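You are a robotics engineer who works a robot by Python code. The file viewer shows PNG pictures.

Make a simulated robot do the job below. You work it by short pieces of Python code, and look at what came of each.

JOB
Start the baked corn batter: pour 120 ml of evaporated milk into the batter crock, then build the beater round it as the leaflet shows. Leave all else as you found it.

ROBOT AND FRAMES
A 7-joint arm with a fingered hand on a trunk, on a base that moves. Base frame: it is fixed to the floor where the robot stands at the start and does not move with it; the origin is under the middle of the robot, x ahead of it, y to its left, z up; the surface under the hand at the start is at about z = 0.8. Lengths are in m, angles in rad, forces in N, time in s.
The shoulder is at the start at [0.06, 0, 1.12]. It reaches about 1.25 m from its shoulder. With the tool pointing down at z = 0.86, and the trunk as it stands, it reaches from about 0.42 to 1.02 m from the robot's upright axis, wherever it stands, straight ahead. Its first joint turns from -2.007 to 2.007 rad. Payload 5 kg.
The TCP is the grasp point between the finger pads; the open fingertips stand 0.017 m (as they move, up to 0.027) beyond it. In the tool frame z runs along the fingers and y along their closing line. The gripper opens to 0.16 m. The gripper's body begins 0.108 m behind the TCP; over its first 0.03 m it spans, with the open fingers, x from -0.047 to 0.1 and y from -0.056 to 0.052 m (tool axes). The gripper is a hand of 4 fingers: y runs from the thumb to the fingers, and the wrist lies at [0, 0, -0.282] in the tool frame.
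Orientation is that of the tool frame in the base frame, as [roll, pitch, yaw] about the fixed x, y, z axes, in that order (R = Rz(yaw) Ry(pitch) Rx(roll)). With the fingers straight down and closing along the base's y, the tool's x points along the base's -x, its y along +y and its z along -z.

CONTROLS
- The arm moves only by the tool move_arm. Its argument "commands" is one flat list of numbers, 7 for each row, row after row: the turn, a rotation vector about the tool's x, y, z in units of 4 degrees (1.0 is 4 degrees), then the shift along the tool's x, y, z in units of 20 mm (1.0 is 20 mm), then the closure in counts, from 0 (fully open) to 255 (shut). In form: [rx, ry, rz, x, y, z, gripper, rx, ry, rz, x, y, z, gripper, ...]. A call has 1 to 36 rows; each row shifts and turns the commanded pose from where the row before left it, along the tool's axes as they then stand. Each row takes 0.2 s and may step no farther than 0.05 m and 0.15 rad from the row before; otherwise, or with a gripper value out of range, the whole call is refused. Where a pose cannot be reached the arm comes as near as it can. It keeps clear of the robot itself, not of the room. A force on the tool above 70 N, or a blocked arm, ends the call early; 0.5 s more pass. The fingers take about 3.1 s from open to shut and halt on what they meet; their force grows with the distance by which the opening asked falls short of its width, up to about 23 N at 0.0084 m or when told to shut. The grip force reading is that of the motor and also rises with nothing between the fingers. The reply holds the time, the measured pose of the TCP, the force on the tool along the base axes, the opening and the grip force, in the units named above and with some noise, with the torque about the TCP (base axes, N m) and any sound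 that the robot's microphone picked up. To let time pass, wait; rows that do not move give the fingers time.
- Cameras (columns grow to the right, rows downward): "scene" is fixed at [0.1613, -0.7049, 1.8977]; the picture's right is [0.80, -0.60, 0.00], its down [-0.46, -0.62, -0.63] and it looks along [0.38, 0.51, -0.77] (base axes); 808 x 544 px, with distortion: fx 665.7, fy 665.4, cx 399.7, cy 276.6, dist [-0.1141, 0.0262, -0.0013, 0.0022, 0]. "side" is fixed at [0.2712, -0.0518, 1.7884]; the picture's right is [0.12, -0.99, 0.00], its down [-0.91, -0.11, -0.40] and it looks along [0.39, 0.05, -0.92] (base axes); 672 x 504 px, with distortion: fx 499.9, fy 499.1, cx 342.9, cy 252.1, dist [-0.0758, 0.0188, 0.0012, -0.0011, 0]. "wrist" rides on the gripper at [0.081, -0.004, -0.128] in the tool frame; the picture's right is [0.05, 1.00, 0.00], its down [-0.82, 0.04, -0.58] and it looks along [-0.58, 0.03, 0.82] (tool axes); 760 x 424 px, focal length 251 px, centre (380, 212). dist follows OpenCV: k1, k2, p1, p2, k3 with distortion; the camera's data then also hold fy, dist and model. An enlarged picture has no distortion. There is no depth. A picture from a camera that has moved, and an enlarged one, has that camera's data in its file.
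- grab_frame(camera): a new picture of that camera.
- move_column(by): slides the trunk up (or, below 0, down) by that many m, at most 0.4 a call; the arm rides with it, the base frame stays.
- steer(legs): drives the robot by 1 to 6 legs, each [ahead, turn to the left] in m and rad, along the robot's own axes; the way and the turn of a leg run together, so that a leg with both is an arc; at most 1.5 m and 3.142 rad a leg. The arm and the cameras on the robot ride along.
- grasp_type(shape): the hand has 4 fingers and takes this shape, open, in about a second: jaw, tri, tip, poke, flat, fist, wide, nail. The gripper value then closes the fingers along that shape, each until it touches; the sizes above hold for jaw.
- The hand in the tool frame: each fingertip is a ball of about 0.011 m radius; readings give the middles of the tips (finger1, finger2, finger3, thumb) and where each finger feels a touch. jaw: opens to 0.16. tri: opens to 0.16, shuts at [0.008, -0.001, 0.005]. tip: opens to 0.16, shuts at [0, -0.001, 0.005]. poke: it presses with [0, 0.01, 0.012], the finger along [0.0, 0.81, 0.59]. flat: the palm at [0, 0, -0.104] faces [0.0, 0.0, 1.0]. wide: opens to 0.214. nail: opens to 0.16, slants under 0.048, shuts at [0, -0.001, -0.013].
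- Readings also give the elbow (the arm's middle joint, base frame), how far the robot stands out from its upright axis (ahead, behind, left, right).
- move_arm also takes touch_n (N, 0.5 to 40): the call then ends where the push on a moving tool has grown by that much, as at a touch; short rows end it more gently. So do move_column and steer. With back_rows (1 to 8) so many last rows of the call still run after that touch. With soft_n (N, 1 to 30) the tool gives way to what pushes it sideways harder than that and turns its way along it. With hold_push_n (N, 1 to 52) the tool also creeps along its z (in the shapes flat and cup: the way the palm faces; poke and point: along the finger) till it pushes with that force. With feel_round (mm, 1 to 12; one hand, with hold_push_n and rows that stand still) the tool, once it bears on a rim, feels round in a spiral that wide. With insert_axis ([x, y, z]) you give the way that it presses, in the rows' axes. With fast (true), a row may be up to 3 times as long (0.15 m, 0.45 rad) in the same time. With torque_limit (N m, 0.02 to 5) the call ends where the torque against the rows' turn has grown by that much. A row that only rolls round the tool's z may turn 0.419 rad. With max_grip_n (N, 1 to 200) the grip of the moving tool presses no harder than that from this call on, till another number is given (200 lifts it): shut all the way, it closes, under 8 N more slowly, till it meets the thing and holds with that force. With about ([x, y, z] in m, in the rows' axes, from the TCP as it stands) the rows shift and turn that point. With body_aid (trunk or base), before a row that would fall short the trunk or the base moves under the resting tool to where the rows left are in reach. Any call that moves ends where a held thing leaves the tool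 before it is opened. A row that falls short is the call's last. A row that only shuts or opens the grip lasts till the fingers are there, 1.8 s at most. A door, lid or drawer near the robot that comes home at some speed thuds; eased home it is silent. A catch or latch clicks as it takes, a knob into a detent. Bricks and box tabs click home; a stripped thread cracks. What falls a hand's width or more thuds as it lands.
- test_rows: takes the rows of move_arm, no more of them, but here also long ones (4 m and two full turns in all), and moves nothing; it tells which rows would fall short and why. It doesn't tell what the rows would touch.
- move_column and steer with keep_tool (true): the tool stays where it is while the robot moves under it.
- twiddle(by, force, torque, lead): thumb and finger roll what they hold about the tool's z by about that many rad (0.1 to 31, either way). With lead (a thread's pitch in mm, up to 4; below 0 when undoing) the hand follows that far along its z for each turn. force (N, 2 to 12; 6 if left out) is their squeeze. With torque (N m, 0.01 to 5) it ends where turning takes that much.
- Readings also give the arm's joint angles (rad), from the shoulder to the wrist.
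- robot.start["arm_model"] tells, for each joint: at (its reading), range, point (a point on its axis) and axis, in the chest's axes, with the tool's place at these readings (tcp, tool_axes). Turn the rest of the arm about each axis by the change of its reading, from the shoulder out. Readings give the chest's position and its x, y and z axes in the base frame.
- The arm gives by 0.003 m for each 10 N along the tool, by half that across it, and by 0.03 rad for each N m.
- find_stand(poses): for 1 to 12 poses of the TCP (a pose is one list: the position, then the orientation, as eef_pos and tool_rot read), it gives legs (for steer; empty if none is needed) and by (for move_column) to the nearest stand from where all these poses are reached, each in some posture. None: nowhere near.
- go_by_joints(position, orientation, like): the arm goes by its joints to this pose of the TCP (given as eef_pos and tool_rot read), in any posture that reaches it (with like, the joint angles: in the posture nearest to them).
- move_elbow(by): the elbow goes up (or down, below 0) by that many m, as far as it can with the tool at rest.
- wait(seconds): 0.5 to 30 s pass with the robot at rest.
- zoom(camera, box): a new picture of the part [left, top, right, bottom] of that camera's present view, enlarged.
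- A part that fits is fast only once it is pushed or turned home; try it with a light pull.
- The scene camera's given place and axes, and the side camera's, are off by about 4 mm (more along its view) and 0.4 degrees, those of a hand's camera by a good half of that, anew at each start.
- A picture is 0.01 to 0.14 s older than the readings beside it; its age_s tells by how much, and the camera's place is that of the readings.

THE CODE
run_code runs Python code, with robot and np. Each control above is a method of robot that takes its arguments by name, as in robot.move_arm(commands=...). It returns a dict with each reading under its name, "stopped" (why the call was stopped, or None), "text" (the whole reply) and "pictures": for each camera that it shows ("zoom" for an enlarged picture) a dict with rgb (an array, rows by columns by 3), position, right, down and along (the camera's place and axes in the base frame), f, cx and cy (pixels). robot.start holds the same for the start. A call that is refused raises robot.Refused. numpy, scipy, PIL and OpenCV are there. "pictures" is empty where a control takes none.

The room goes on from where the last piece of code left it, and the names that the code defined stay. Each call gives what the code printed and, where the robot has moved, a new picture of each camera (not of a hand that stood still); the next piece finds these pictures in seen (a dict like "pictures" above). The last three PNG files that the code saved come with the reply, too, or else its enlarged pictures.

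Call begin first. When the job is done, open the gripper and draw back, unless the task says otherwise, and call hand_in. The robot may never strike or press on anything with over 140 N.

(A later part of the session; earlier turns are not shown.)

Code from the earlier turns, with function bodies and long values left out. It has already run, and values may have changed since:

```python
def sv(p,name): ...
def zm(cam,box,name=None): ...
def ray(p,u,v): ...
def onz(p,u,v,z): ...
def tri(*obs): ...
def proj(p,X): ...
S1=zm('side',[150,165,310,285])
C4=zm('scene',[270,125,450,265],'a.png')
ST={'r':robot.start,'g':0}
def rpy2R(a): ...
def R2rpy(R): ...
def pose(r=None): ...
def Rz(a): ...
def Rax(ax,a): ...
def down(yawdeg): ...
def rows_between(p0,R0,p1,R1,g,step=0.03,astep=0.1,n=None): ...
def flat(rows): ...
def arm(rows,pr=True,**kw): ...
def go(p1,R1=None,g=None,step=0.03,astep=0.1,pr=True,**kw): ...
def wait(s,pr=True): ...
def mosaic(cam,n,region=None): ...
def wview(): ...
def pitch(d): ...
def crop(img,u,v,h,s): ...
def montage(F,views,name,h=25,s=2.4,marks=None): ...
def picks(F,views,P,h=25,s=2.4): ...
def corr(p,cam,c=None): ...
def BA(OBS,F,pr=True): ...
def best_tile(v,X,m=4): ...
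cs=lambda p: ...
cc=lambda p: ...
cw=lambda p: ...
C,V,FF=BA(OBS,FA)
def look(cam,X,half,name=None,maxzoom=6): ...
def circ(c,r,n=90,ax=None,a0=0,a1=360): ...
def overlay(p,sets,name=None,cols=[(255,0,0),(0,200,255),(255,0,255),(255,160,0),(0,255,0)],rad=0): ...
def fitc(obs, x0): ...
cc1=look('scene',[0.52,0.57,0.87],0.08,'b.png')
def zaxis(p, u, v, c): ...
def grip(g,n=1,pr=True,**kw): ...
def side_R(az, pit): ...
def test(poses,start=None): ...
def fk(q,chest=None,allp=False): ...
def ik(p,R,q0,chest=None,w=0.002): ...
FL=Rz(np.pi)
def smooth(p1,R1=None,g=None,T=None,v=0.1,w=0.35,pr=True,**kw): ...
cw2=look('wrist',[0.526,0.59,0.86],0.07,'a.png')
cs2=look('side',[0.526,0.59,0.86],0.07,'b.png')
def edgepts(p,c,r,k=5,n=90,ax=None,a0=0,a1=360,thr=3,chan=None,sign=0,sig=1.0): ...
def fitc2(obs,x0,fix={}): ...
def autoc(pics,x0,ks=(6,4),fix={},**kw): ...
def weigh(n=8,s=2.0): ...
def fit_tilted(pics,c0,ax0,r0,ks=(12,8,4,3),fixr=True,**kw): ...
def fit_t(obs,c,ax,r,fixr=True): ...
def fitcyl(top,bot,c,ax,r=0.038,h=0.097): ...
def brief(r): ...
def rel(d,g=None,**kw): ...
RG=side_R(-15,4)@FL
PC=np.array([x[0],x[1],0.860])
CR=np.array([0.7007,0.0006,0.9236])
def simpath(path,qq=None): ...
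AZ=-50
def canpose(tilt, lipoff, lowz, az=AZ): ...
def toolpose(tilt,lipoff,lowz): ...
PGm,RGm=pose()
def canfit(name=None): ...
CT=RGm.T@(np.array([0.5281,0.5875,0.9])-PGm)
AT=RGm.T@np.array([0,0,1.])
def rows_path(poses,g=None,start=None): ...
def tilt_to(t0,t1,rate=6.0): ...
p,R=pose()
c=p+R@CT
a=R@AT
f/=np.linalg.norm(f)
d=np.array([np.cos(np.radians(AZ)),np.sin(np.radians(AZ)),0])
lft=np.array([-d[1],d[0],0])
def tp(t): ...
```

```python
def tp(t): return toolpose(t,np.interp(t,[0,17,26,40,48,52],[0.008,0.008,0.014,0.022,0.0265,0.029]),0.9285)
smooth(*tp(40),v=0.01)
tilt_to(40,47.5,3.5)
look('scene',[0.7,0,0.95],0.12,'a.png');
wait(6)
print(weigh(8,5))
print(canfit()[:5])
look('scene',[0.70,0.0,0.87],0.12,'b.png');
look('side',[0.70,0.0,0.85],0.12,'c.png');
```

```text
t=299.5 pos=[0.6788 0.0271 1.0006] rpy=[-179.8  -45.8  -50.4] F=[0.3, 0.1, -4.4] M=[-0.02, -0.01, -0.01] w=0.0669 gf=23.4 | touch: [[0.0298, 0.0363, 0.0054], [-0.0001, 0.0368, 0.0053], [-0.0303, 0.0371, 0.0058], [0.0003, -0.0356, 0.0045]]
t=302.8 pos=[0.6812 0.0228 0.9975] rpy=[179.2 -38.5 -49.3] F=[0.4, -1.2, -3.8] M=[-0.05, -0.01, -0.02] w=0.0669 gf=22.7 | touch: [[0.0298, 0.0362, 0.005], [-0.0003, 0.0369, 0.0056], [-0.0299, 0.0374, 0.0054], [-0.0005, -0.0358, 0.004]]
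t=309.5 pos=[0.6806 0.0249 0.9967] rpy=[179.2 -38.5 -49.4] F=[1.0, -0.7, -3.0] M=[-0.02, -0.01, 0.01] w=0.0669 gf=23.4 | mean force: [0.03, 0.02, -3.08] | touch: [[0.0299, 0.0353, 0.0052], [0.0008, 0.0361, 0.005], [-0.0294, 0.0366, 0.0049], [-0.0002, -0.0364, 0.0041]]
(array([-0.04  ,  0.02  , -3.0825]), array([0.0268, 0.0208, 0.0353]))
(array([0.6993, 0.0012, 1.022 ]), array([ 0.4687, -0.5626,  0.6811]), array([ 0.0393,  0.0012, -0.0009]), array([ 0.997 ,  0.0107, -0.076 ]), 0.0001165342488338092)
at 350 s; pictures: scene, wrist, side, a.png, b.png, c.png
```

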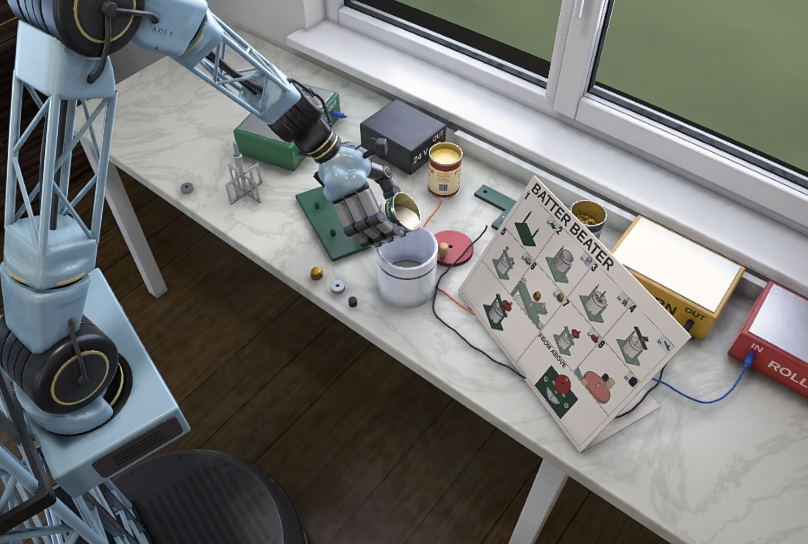

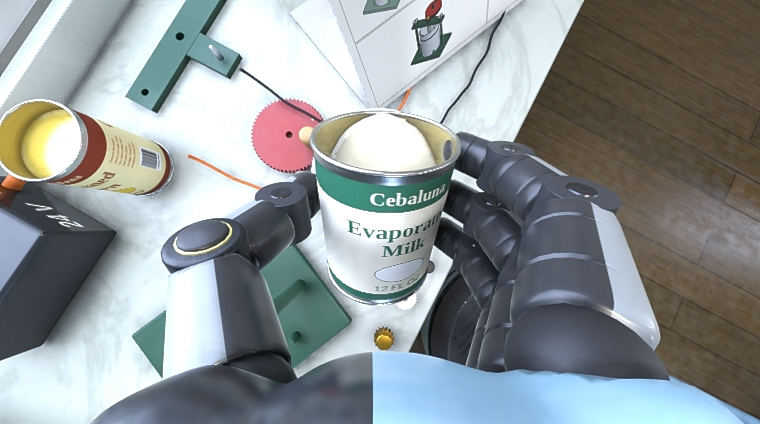

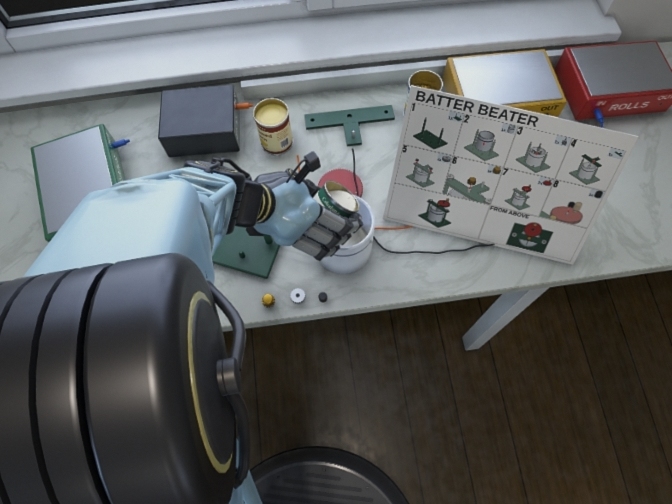

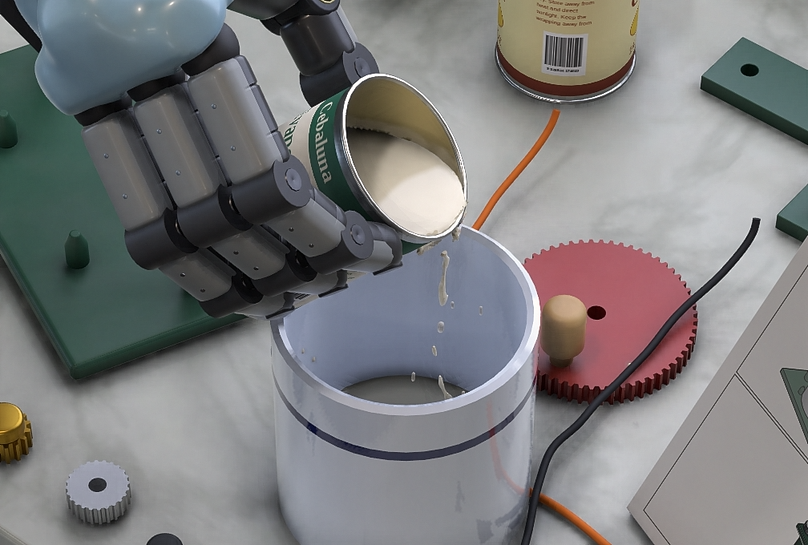

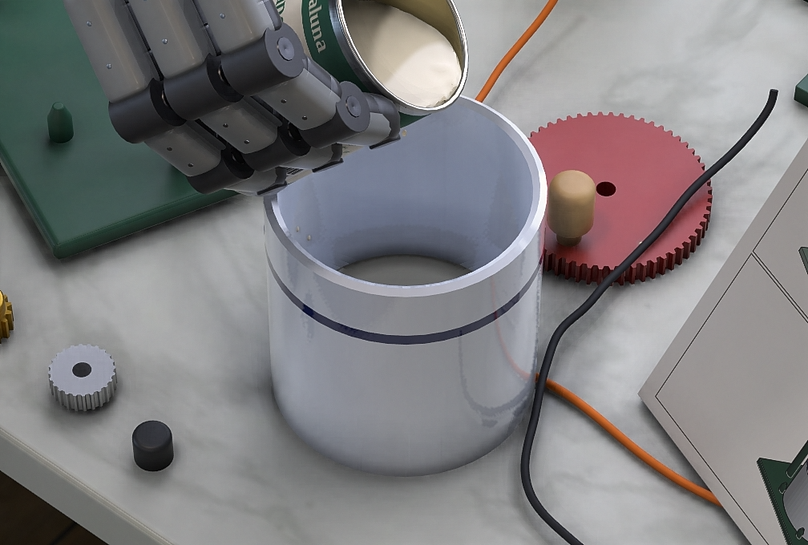

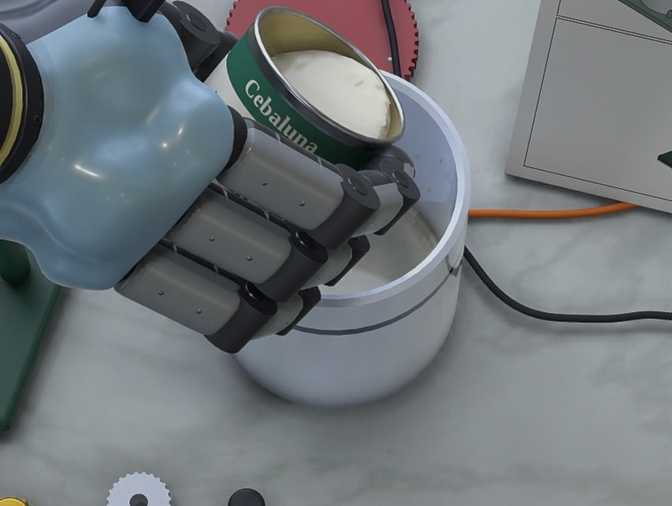

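```python
tilt_to(47.5,25,6); wait(1,False)
def tpu(t): return toolpose(t,np.interp(t,[0,17,26,40,48,52],[0.008,0.008,0.014,0.022,0.0265,0.029]),np.interp(t,[0,25],[0.94,0.9285]))
tp=tpu
tilt_to(25,0,6)
wait(4)
W2=weigh(8,5);print(W2)
c,a,_,_,e,lvw=canfit('a.png'); print(c,a)
lsc=look('scene',c,0.05,'b.png'); lsd=look('side',c,0.05,'c.png')
```

```text
t=355.0 pos=[0.6764 0.0312 0.9988] rpy=[-179.9  -60.7  -50.1] F=[-0.9, -0.5, -2.6] M=[0.02, -0.02, 0.01] w=0.0669 gf=22.6 | touch: [[0.0302, 0.0356, 0.0047], [-0.0001, 0.0378, 0.0051], [-0.0292, 0.0362, 0.0047], [0.0, -0.0363, 0.0041]]
t=361.9 pos=[0.6784 0.0235 0.9985] rpy=[-178.2  -86.1  -51.5] F=[-0.1, 0.0, -3.0] M=[-0.02, -0.01, 0.01] w=0.0669 gf=23.2 | touch: [[0.0302, 0.0361, 0.005], [-0.0001, 0.0369, 0.0043], [-0.0296, 0.0368, 0.0048], [-0.0001, -0.0356, 0.0037]]
t=365.9 pos=[0.6785 0.0237 0.9983] rpy=[-178.2  -86.1  -51.5] F=[-0.5, 0.5, -2.8] M=[0.0, -0.01, 0.03] w=0.0669 gf=23.0 | mean force: [0.1, -0.06, -3.17] | touch: [[0.03, 0.0353, 0.0045], [0.0006, 0.0368, 0.0048], [-0.0297, 0.0371, 0.0052], [0.0001, -0.0358, 0.0038]]
(array([ 0.0337,  0.015 , -3.0762]), array([0.0148, 0.0372, 0.0276]))
[0.6809 0.0197 1.0372] [-0.0258 -0.0098  0.9996]
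at 406 s; pictures: scene, wrist, side, a.png, b.png, c.png
```

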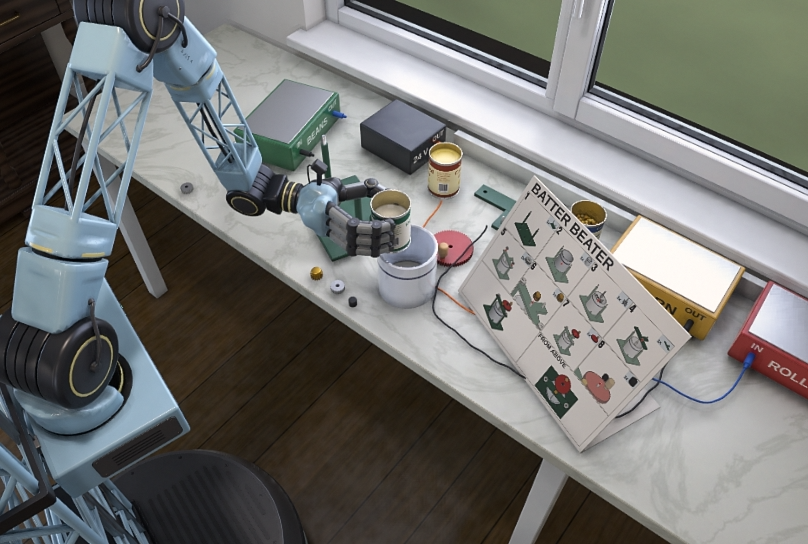

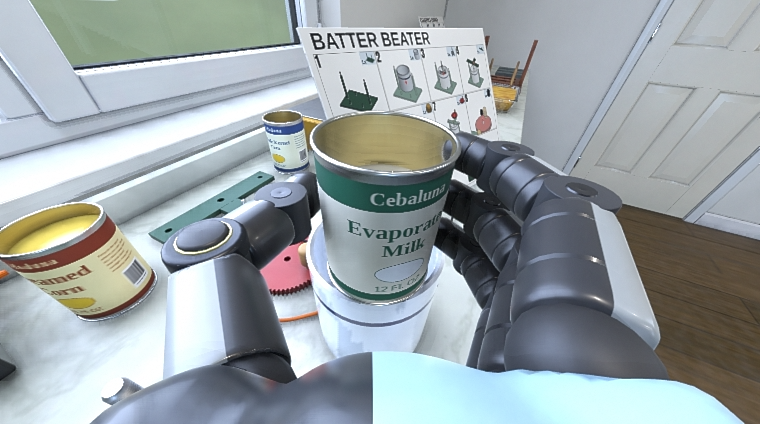

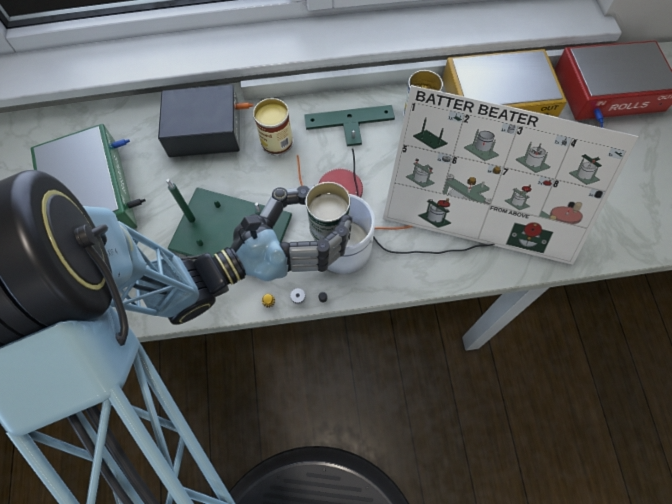

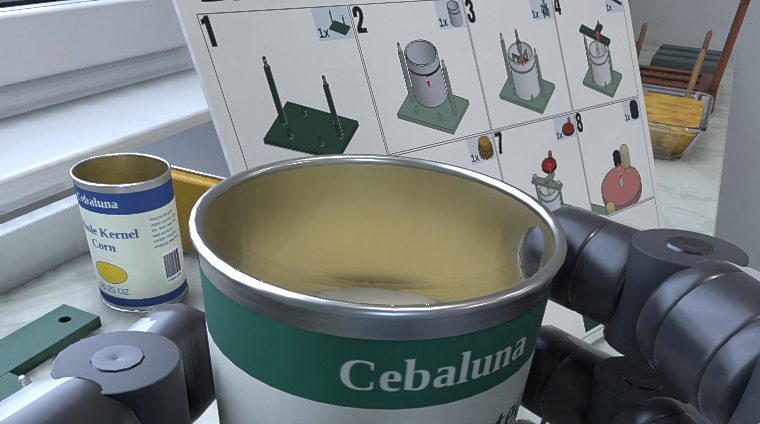

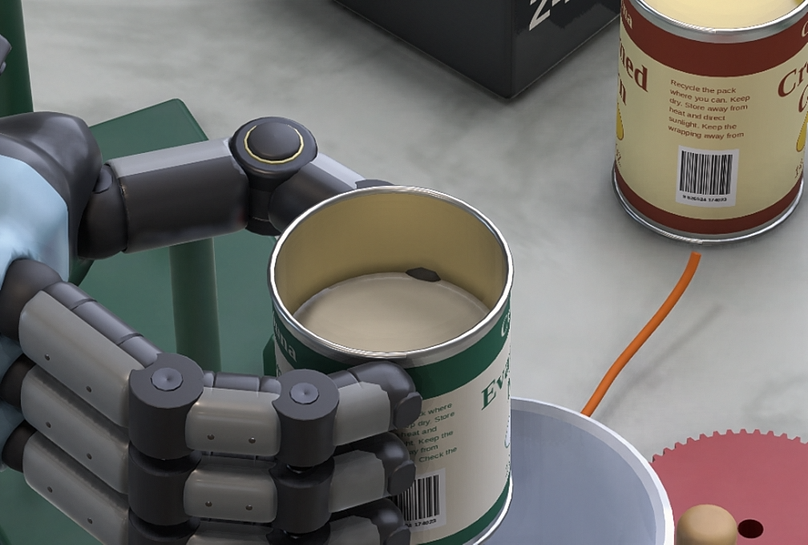

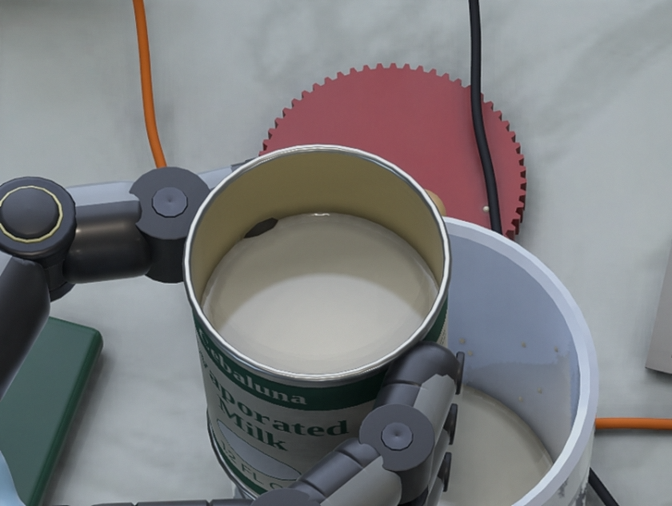

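```python
def depth_below_rim(p,c0,pts,r=0.0362,ax=[0,0,1]):
    x,e,n=autoc([p],[c0[0],c0[1],c0[2],0.038],ks=(10,5,3),fix={2:c0[2]})
    out=[]
    for u,v in pts:
        o,d=ray(p,u,v); A=d[:2]@d[:2]; B=2*(o[:2]-x[:2])@d[:2]; Cc=((o[:2]-x[:2])**2).sum()-r*r
        t=(-B+np.sqrt(B*B-4*A*Cc))/2/A; out.append(c0[2]-(o+t*d)[2])
    return x,np.array(out)
print('now scene',depth_below_rim(lsc,c,[(385,272),(340,281),(450,284)]))
print('now side',depth_below_rim(lsd,c,[(320,213),(370,222),(290,216)]))
print('now wrist',depth_below_rim(lvw,c,[(370,288)]))
c00=[0.526,0.5885,0.8995]
print('before scene',depth_below_rim(cc1,c00,[(400,159),(340,176),(370,164)]))
print('before side',depth_below_rim(cs2,c00,[(140,172),(180,140),(112,210)]))
print('before wrist',depth_below_rim(cw2,c00,[(380,68),(310,82),(460,87)]))
# inner radius of the liquid
print('liq r',fitc([(lsd,[(320,213),(370,222),(290,216),(203,300),(215,268),(436,285),(410,245)])],[c[0],c[1],c[2]-0.038,0.036]))
for z in (0.037,0.038,0.039): print(fitc2([(lsd,[(320,213),(370,222),(290,216),(203,300),(215,268),(436,285),(410,245)])],[c[0],c[1],c[2]-z,0.036],{2:c[2]-z}))
```

```text
now scene (array([0.6784, 0.0241, 1.0372, 0.0372]), array([0.0364, 0.0365, 0.0368]))
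now side (array([0.6789, 0.024 , 1.0372, 0.0378]), array([0.0372, 0.0374, 0.0367]))
now wrist (array([0.6809, 0.0213, 1.0372, 0.0381]), array([0.0364]))
before scene (array([0.5267, 0.5893, 0.8995, 0.037 ]), array([0.0119, 0.0115, 0.0118]))
before side (array([0.5266, 0.5882, 0.8995, 0.0374]), array([0.0126, 0.0113, 0.0118]))
before wrist (array([0.5281, 0.5883, 0.8995, 0.0379]), array([0.0119, 0.0119, 0.012 ]))
liq r (array([ 0.2712, -0.0506,  1.7846,  0.    ]), np.float64(5.765758759181194e-10))
(array([0.6794, 0.024 , 1.0002, 0.0358]), 0.00018)
(array([0.6799, 0.0241, 0.9992, 0.0358]), 0.00018)
(array([0.6804, 0.0242, 0.9982, 0.0359]), 0.00018)
at 406 s; pictures: none, as the robot has not moved
```

```python
def tpu(t): return toolpose(t,np.interp(t,[0,17,26,40,48,52],[0.008,0.008,0.014,0.021,0.0255,0.027]),np.interp(t,[0,25],[0.94,0.9295]))
tp=tpu
tilt_to(0,25,7); tilt_to(25,44,6); wait(2,False)
print(ST['r']['joint angles'])
tilt_to(44,50.3,2.5)
look('scene',[0.7,0,0.95],0.12,'a.png');
wait(8)
W3=weigh(8,5); print(W3,(4.18+W3[0][2])/9.81/1.07*1000)
print(canfit()[:5])
look('scene',[0.70,0.0,0.87],0.12,'b.png');
```

```text
t=411.2 pos=[0.6759 0.0319 1.0003] rpy=[-179.9  -61.1  -50.7] F=[-0.2, 0.3, -3.1] M=[0.0, -0.04, -0.01] w=0.0669 gf=22.8 | touch: [[0.0299, 0.0364, 0.0053], [-0.0007, 0.0375, 0.0047], [-0.0299, 0.0365, 0.0049], [0.0005, -0.0355, 0.004]]
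t=415.8 pos=[0.6782 0.0262 0.9988] rpy=[179.9 -42.2 -49.5] F=[-0.6, 0.2, -3.7] M=[-0.02, 0.0, -0.02] w=0.0669 gf=23.4 | touch: [[0.03, 0.0361, 0.0054], [-0.0008, 0.0368, 0.0053], [-0.0301, 0.0372, 0.0052], [0.0005, -0.0358, 0.0039]]
[-0.297, 0.393, 0.04, 2.157, -1.26, 0.733, -2.473]
t=421.4 pos=[0.6822 0.0231 0.9989] rpy=[-179.9  -35.8  -50.2] F=[0.7, -0.3, -2.8] M=[-0.01, -0.03, -0.02] w=0.0669 gf=23.2 | touch: [[0.0301, 0.0353, 0.0051], [-0.0002, 0.0362, 0.0042], [-0.0301, 0.0365, 0.0054], [0.0001, -0.0358, 0.0036]]
t=430.0 pos=[0.6822 0.0232 0.9989] rpy=[-180.   -35.8  -50.1] F=[-0.6, -1.0, -3.4] M=[-0.02, 0.0, -0.02] w=0.0669 gf=22.9 | mean force: [0.0, 0.05, -2.89] | touch: [[0.0298, 0.0364, 0.0054], [-0.0002, 0.0366, 0.0055], [-0.0304, 0.0375, 0.0051], [-0.0001, -0.0362, 0.0038]]
(array([-0.0187,  0.0025, -2.955 ]), array([0.0276, 0.0329, 0.0266])) 116.70334486076577
(array([ 0.7032, -0.0014,  1.0187]), array([ 0.4884, -0.5853,  0.6472]), array([ 0.0378, -0.0003,  0.0028]), array([ 0.9968,  0.001 , -0.0798]), 0.00012549431607125627)
at 470 s; pictures: scene, wrist, side, a.png, b.png
```

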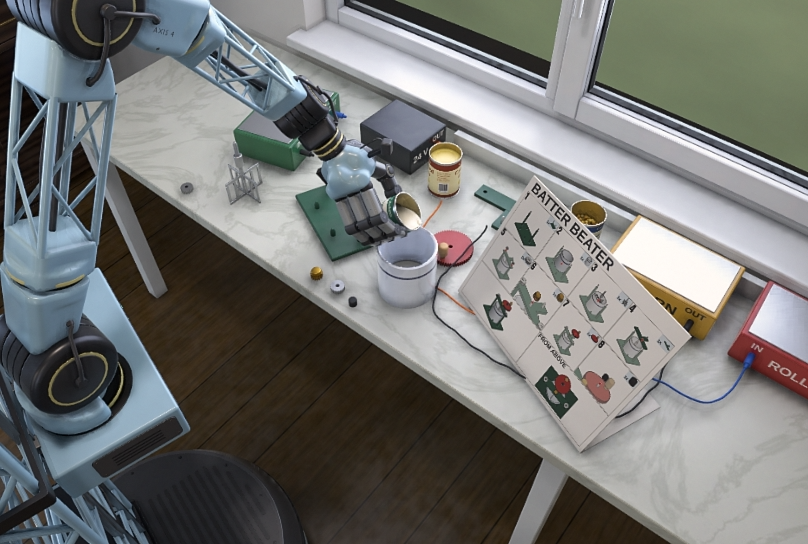

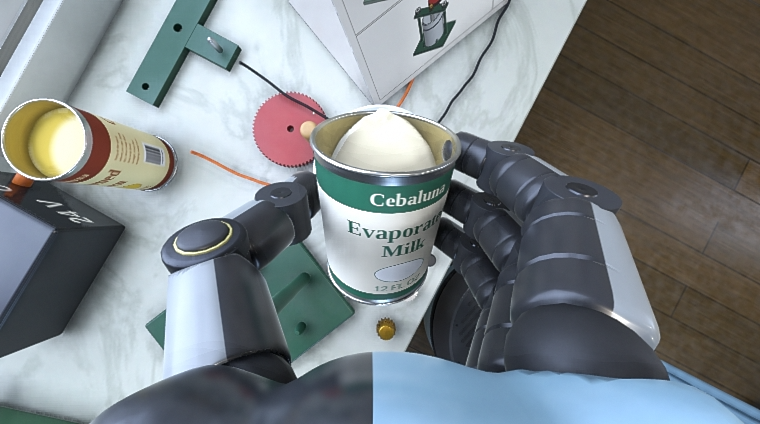

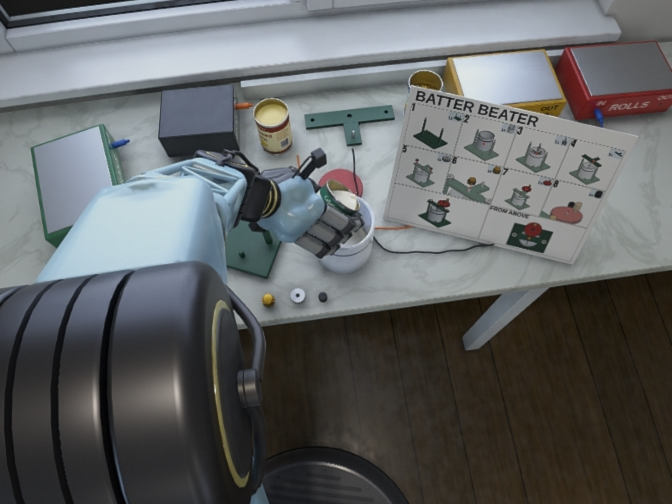

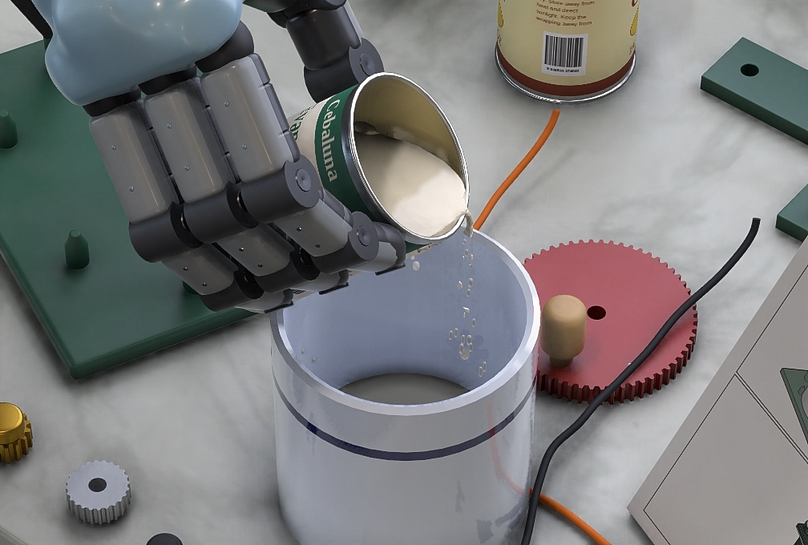

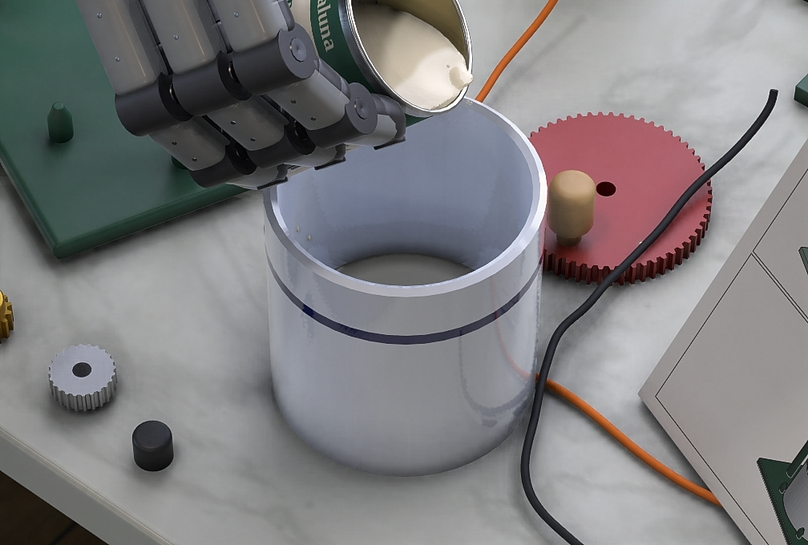

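```python
p,R=pose(); arm(rows_between(p,R,p,Rax(lft,np.radians(0.4))@R,ST['g'],n=3))
wait(8)
tilt_to(50.5,25,6); wait(1,False)
tilt_to(25,0,6)
wait(4)
W3=weigh(10,5); print(W3,(4.18+W3[0][2])/9.81/1.07*1000)
c,a,_,_,e,lvw=canfit(); print(c,a)
lsc=look('scene',c,0.05,'b.png'); lsd=look('side',c,0.05,'c.png')
```

```text
t=470.7 pos=[0.6827 0.0234 0.999 ] rpy=[180.  -35.2 -50. ] F=[0.0, -1.1, -3.2] M=[-0.05, -0.02, -0.02] w=0.0669 gf=22.7 | touch: [[0.0298, 0.0354, 0.0047], [-0.0004, 0.0365, 0.0051], [-0.0299, 0.0372, 0.0051], [-0.0007, -0.0361, 0.0041]]
t=478.8 pos=[0.6825 0.0232 0.9989] rpy=[180.  -35.1 -50. ] F=[0.0, -0.1, -3.4] M=[-0.02, -0.04, -0.03] w=0.0669 gf=23.0 | mean force: [-0.11, -0.03, -2.98] | touch: [[0.0293, 0.036, 0.0051], [0.0001, 0.037, 0.0052], [-0.0301, 0.0368, 0.0052], [-0.0003, -0.0361, 0.0037]]
t=484.8 pos=[0.6737 0.0309 0.9988] rpy=[179.7 -61.  -49.4] F=[-0.1, -0.6, -3.0] M=[-0.02, -0.02, 0.03] w=0.0669 gf=23.0 | touch: [[0.0301, 0.0368, 0.0051], [-0.0004, 0.0364, 0.005], [-0.0302, 0.0368, 0.0049], [-0.0004, -0.0361, 0.0035]]
t=491.9 pos=[0.681  0.0265 0.9991] rpy=[-174.8  -86.1  -55.6] F=[-0.6, -0.7, -3.2] M=[0.02, 0.04, -0.01] w=0.0669 gf=22.9 | touch: [[0.0302, 0.0362, 0.0053], [-0.0002, 0.0378, 0.0052], [-0.03, 0.0369, 0.0048], [0.0, -0.0355, 0.0039]]
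t=495.9 pos=[0.6809 0.0264 0.9992] rpy=[-174.8  -86.1  -55.6] F=[-1.1, -0.3, -2.5] M=[-0.01, -0.04, 0.0] w=0.0669 gf=22.9 | mean force: [0.18, 0.0, -2.81] | touch: [[0.03, 0.0359, 0.0049], [-0.0006, 0.0364, 0.0048], [-0.0302, 0.0373, 0.0051], [-0.0002, -0.0366, 0.0034]]
(array([ 0.04 ,  0.016, -2.875]), array([0.0204, 0.0257, 0.0106])) 124.32478779044835
[0.6836 0.0215 1.0364] [-0.0258 -0.0026  0.9997]
at 546 s; pictures: scene, wrist, side, b.png, c.png
```

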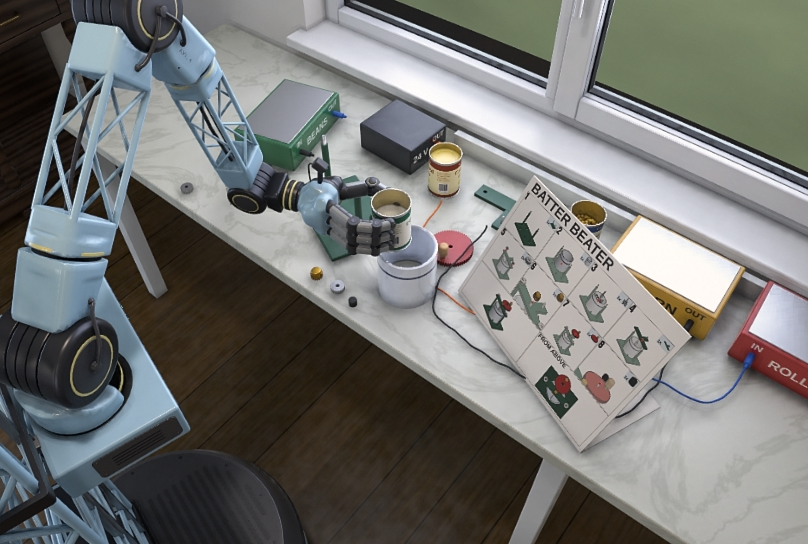

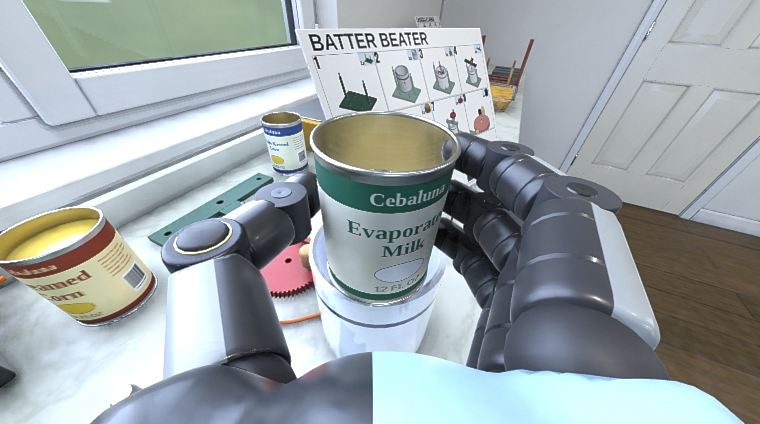

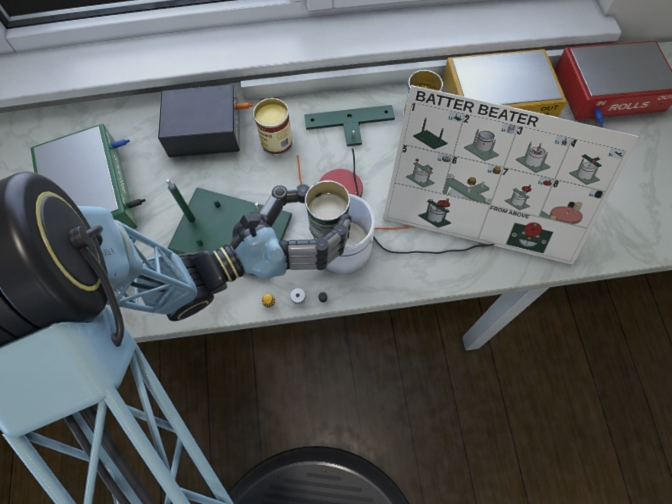

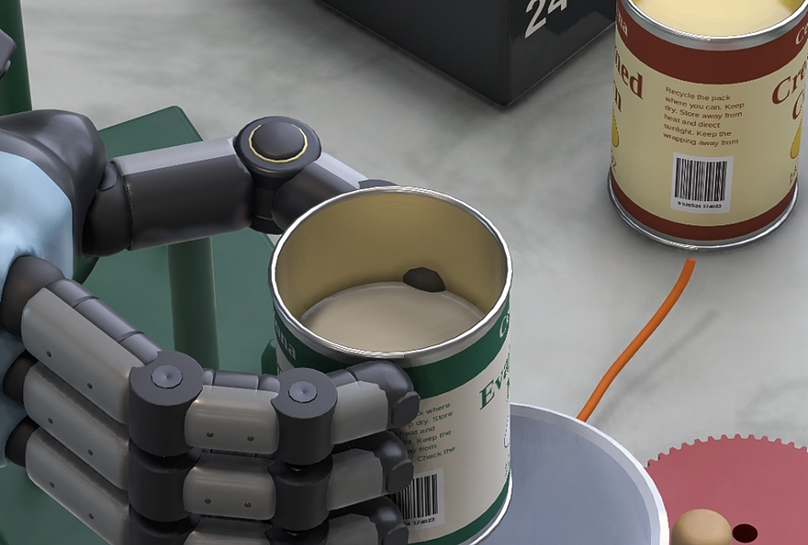

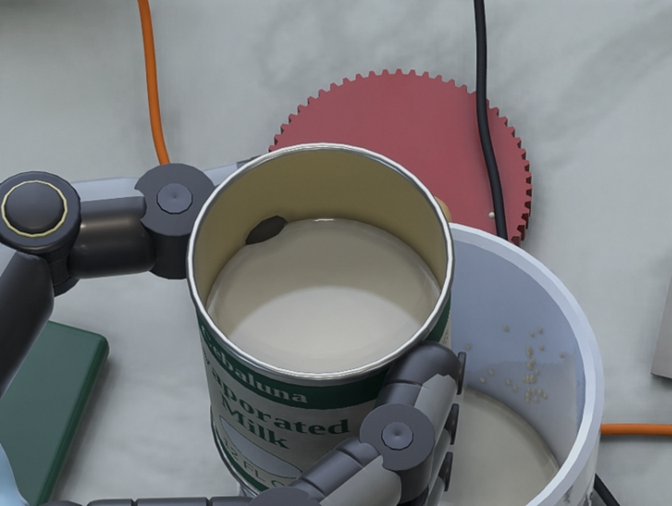

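```python
print('now scene',depth_below_rim(lsc,c,[(385,282),(340,291),(455,296)]))
print('now side',depth_below_rim(lsd,c,[(322,219),(372,226),(295,222)]))
p,R=pose()
smooth(p+[0,0,0.07],side_R(AZ,4)@FL,v=0.05)
smooth([0.60,0.30,1.07],side_R(-35,4)@FL,v=0.08)
smooth([PGm[0]-0.001,PGm[1],1.07],RG,v=0.08)
smooth([PGm[0]-0.001,PGm[1],0.875],RG,v=0.07)
print(canfit()[:5])
look('scene',PC,0.1,'b.png');
```

```text
now scene (array([0.6812, 0.0262, 1.0364, 0.0374]), array([0.0408, 0.0408, 0.041 ]))
now side (array([0.6814, 0.0249, 1.0364, 0.0381]), array([0.0409, 0.0405, 0.0405]))
t=548.4 pos=[0.6809 0.0259 1.0688] rpy=[176.4 -86.  -46.1] F=[-0.1, 0.0, -2.6] M=[-0.03, 0.01, -0.01] w=0.0669 gf=23.1 | touch: [[0.0302, 0.0362, 0.0051], [-0.0006, 0.0362, 0.0057], [-0.03, 0.0368, 0.0047], [-0.0004, -0.0357, 0.004]]
t=554.3 pos=[0.6002 0.2995 1.0723] rpy=[178.7 -85.9 -34. ] F=[0.3, -0.5, -3.1] M=[-0.02, 0.04, -0.02] w=0.0669 gf=23.2 | touch: [[0.0297, 0.0364, 0.0052], [0.0007, 0.0376, 0.0049], [-0.0296, 0.0372, 0.0052], [0.0003, -0.0359, 0.0046]]
t=560.7 pos=[0.523  0.5886 1.0705] rpy=[-178.6  -85.8  -16.3] F=[-1.2, -0.1, -3.0] M=[-0.04, 0.01, 0.01] w=0.0669 gf=23.1 | touch: [[0.0302, 0.0352, 0.0045], [0.0001, 0.0358, 0.0054], [-0.0308, 0.0373, 0.0047], [0.0, -0.0361, 0.004]]
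t=565.4 pos=[0.5254 0.5912 0.8749] rpy=[-178.5  -85.9  -16.2] F=[-0.5, -0.4, -3.5] M=[0.01, 0.03, -0.01] w=0.0669 gf=22.4 | touch: [[0.0297, 0.0359, 0.0052], [-0.0002, 0.037, 0.0041], [-0.0297, 0.0372, 0.0055], [0.0002, -0.0356, 0.0037]]
(array([0.527 , 0.5907, 0.9133]), array([-0.0247,  0.025 ,  0.9994]), array([ 0.0384,  0.    , -0.001 ]), array([ 0.9947, -0.0197, -0.1008]), 0.00013107070017922412)
at 565 s; pictures: scene, wrist, side, b.png
```

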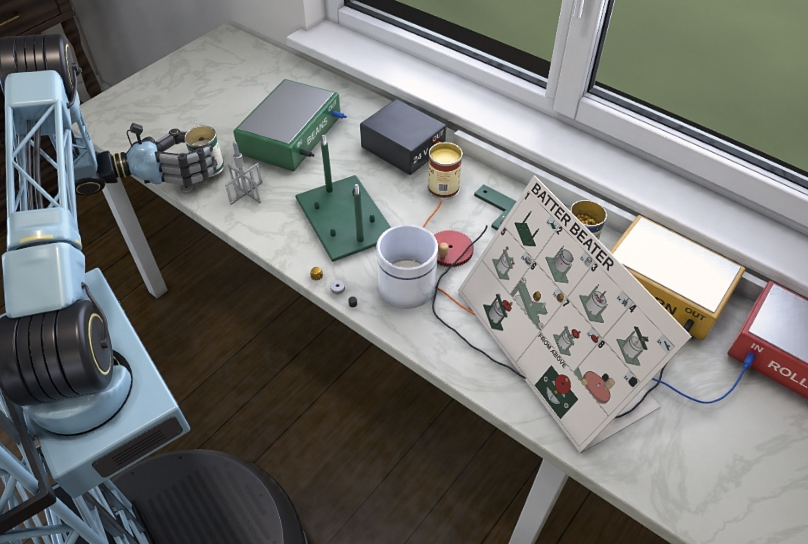

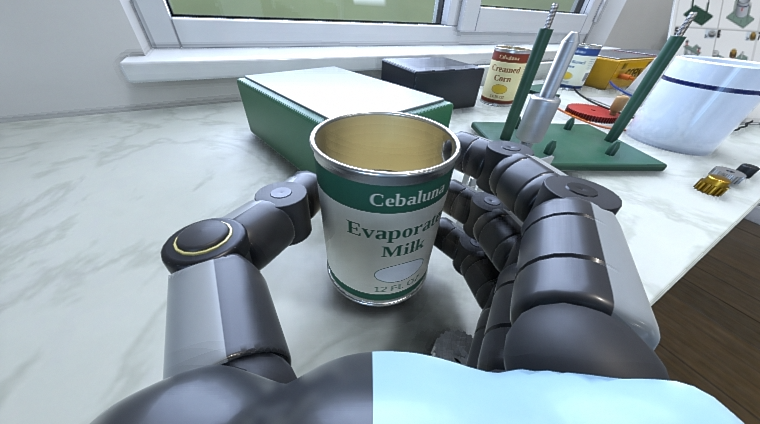

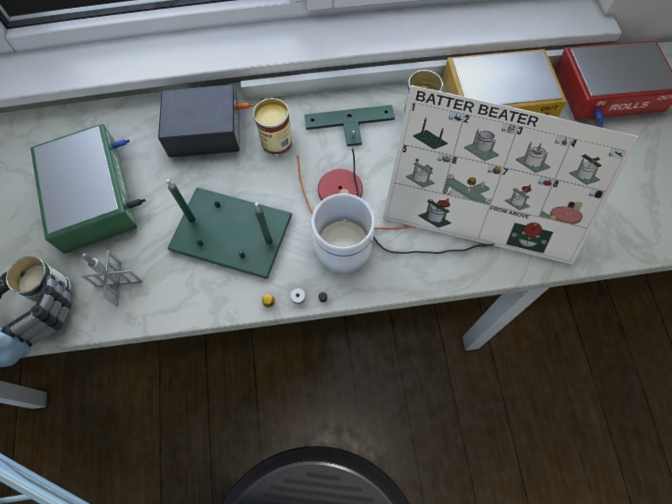

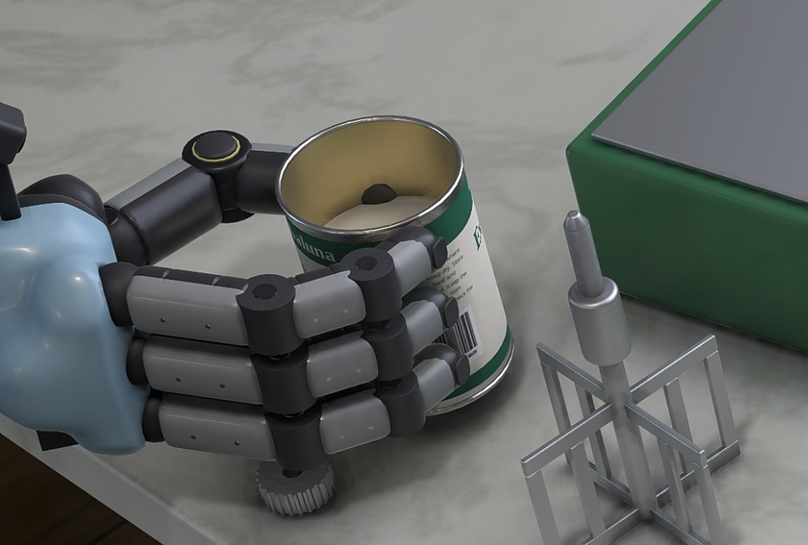

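```python
p,R=pose(); smooth(p+[0.0005,-0.002,-0.008],Rax(R[:,1],np.radians(-1.0))@R,v=0.02)
r=rel([0,0,-0.012],step=0.002,touch_n=3)
wait(0.6)
rel([0,0,-0.001])
arm([[0,0,0,0,0,0,g] for g in (160,152,146,140,134,120,90,60)])
p,R=pose()
smooth(p-0.09*R[:,2]+[0,0,0.035],side_R(-15,12)@FL,v=0.06)
look('scene',PC,0.1,'a.png');
look('scene',[0.70,0.03,0.84],0.14,'b.png');
look('side',[0.70,0.03,0.84],0.14,'c.png');
```

```text
t=566.8 pos=[0.5246 0.589  0.8672] rpy=[-176.8  -85.6  -17.8] F=[-0.7, 0.2, -2.7] M=[0.0, 0.0, 0.02] w=0.0669 gf=22.9 | touch: [[0.0304, 0.036, 0.0051], [0.0002, 0.0354, 0.0053], [-0.0303, 0.037, 0.0052], [-0.0005, -0.0359, 0.0032]]
t=568.4 pos=[0.5248 0.5899 0.8617] rpy=[-177.7  -85.5  -17. ] F=[0.1, 0.5, -0.7] M=[-0.07, -0.02, 0.03] w=0.0669 gf=22.9 STOP:stopped in row 6: the force on the tool changed by as much as was asked; the commanded pose now lies on the ro | touch: [[0.0302, 0.0364, 0.0046], [0.0004, 0.035, 0.0046], [-0.0299, 0.0371, 0.0045], [-0.0002, -0.0363, 0.0037]]
t=569.0 pos=[0.5248 0.5898 0.8617] rpy=[-177.4  -85.5  -17.1] F=[0.4, -0.3, -1.6] M=[-0.01, -0.01, -0.01] w=0.0669 gf=23.2 | mean force: [-0.08, -0.06, -1.84] | touch: [[0.0301, 0.0359, 0.0052], [-0.0008, 0.0364, 0.0045], [-0.0302, 0.0377, 0.0046], [-0.0003, -0.0367, 0.0048]]
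t=569.7 pos=[0.5242 0.5883 0.8603] rpy=[-177.6  -85.5  -17. ] F=[0.2, 0.0, -0.5] M=[-0.11, 0.0, -0.01] w=0.0668 gf=23.0 | touch: [[0.0295, 0.0357, 0.0047], [0.0, 0.0359, 0.0054], [-0.03, 0.0371, 0.0055], [-0.0001, -0.0375, 0.0038]]
t=573.7 pos=[0.5242 0.5885 0.86  ] rpy=[-176.8  -85.4  -17.8] F=[0.1, -0.3, -0.5] M=[0.0, -0.04, 0.01] w=0.1202 gf=0.1 | mean force: [-0.24, -0.09, 0.31]
t=576.6 pos=[0.4384 0.6123 0.9019] rpy=[179.7 -78.  -14.8] F=[0.4, 0.1, 0.3] M=[0.01, -0.05, -0.05] w=0.1207 gf=0.1
at 577 s; pictures: scene, wrist, side, a.png, b.png, c.png
```

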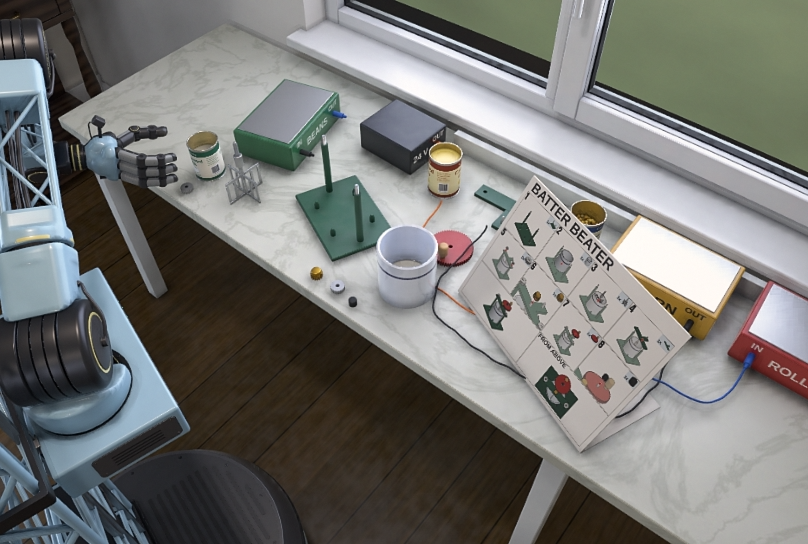

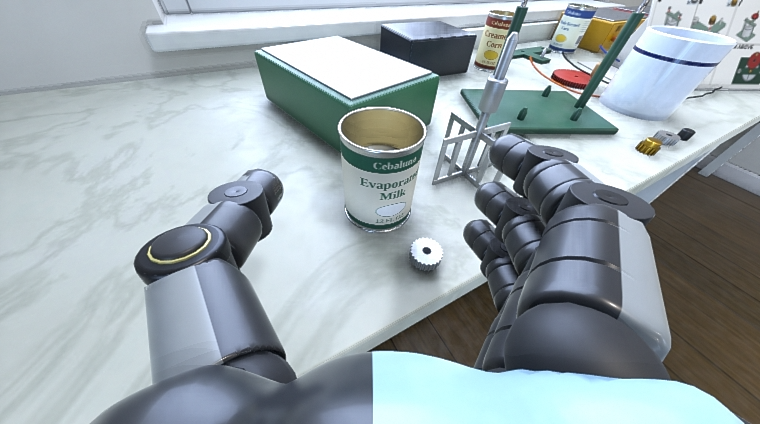

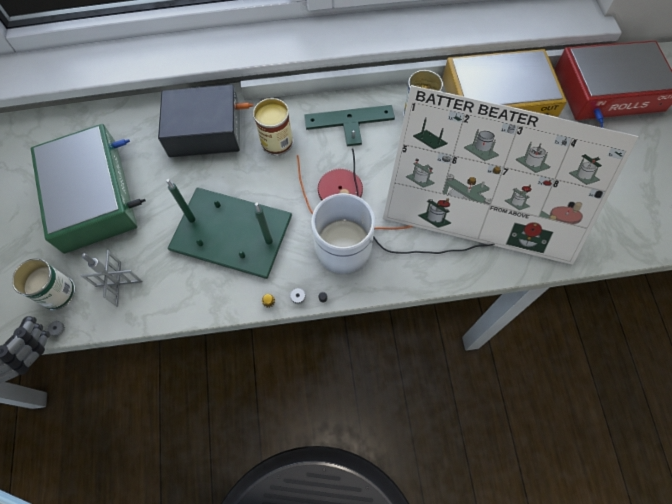

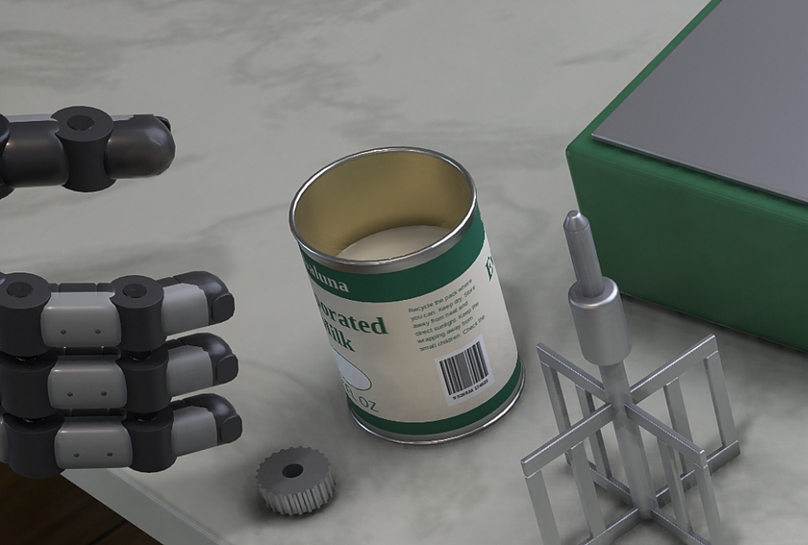

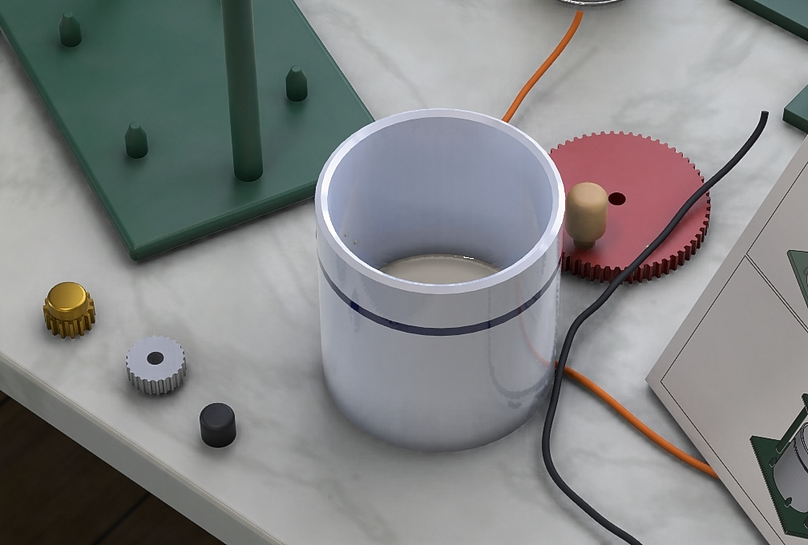

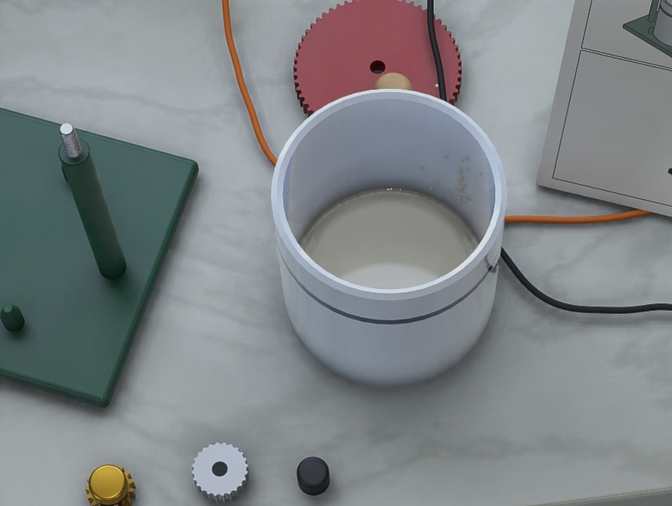

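```python
go([0.42,0.62,1.03],side_R(-15,50)@FL,g=0)
go([0.47,0.55,1.08],down(90))
go([0.62,0.25,1.08],down(0))
go([0.70,0.02,1.05],down(-90))
print(ST['r']['joint angles'])
wait(0.6)
cr=look('wrist',CR,0.08,'a.png')
print(autoc([cr],[0.7007,0.0006,0.9236,0.0611],ks=(5,3),fix={2:0.9236}))
# plate height and peg size
print('plate',tri((cs(S1),199,99),(cc(C4),388,199)),tri((cs(S1),495,470),(cc(C4),299,522)),tri((cs(S1),80,349),(cc(C4),158,275)))
print('post A shoulder',zaxis(cc(C4),255,80,FF['postA']),zaxis(cc(C4),280,78,FF['postA']),'stud',zaxis(cc(C4),257,55,FF['postA']),zaxis(cc(C4),272,55,FF['postA']))
print('post B shoulder',zaxis(cc(C4),381,273,FF['postB']),zaxis(cc(C4),410,272,FF['postB']),'foot',zaxis(cc(C4),394,447,FF['postB']),zaxis(cc(C4),421,446,FF['postB']))
print('peg',zaxis(cc(C4),291,427,FF['peg3']),zaxis(cc(C4),313,426,FF['peg3']))
```

```text
t=578.6 pos=[0.4215 0.621  1.0302] rpy=[-179.9  -39.9  -15.1] F=[0.7, -0.7, -0.3] M=[-0.02, -0.07, -0.02] w=0.1600 gf=0.0
t=582.3 pos=[0.4697 0.5481 1.0796] rpy=[-180.     0.1  -89.8] F=[0.3, -0.6, 0.3] M=[0.04, 0.01, 0.02] w=0.1600 gf=0.1
t=585.8 pos=[0.6174 0.2486 1.0804] rpy=[179.7  -0.2 179.7] F=[1.4, 0.3, 0.0] M=[0.0, 0.02, 0.01] w=0.1600 gf=0.0
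t=589.5 pos=[0.7016 0.0205 1.0507] rpy=[180.   -0.1  89.7] F=[-0.2, 0.1, -0.9] M=[0.01, -0.03, 0.01] w=0.1600 gf=0.1
[-0.12, 0.412, -0.115, 1.772, 0.058, 0.962, -0.014]
t=590.1 pos=[0.7015 0.0208 1.0506] rpy=[180.    0.1  90. ] F=[0.5, -0.3, 0.2] M=[-0.01, 0.02, 0.06] w=0.1600 gf=0.0 | mean force: [0.36, -0.12, -0.09]
(array([0.7006, 0.0012, 0.9236, 0.0611]), 4e-05, [80])
plate (array([0.8023, 0.3462, 0.8091]), [0.0001, 0.0001]) (array([0.6079, 0.1477, 0.8132]), [0.0004, 0.0004]) (array([0.6487, 0.3716, 0.8111]), [0.0004, 0.0004])
post A shoulder (np.float64(0.9523), 0.0069) (np.float64(0.952), 0.0076) stud (np.float64(0.9701), 0.004) (np.float64(0.9691), 0.0045)
post B shoulder (np.float64(0.9517), 0.0073) (np.float64(0.9511), 0.0083) foot (np.float64(0.8138), 0.0075) (np.float64(0.8132), 0.0082)
peg (np.float64(0.8147), 0.0066) (np.float64(0.8135), 0.0062)
at 590 s; pictures: scene, wrist, side, a.png
```

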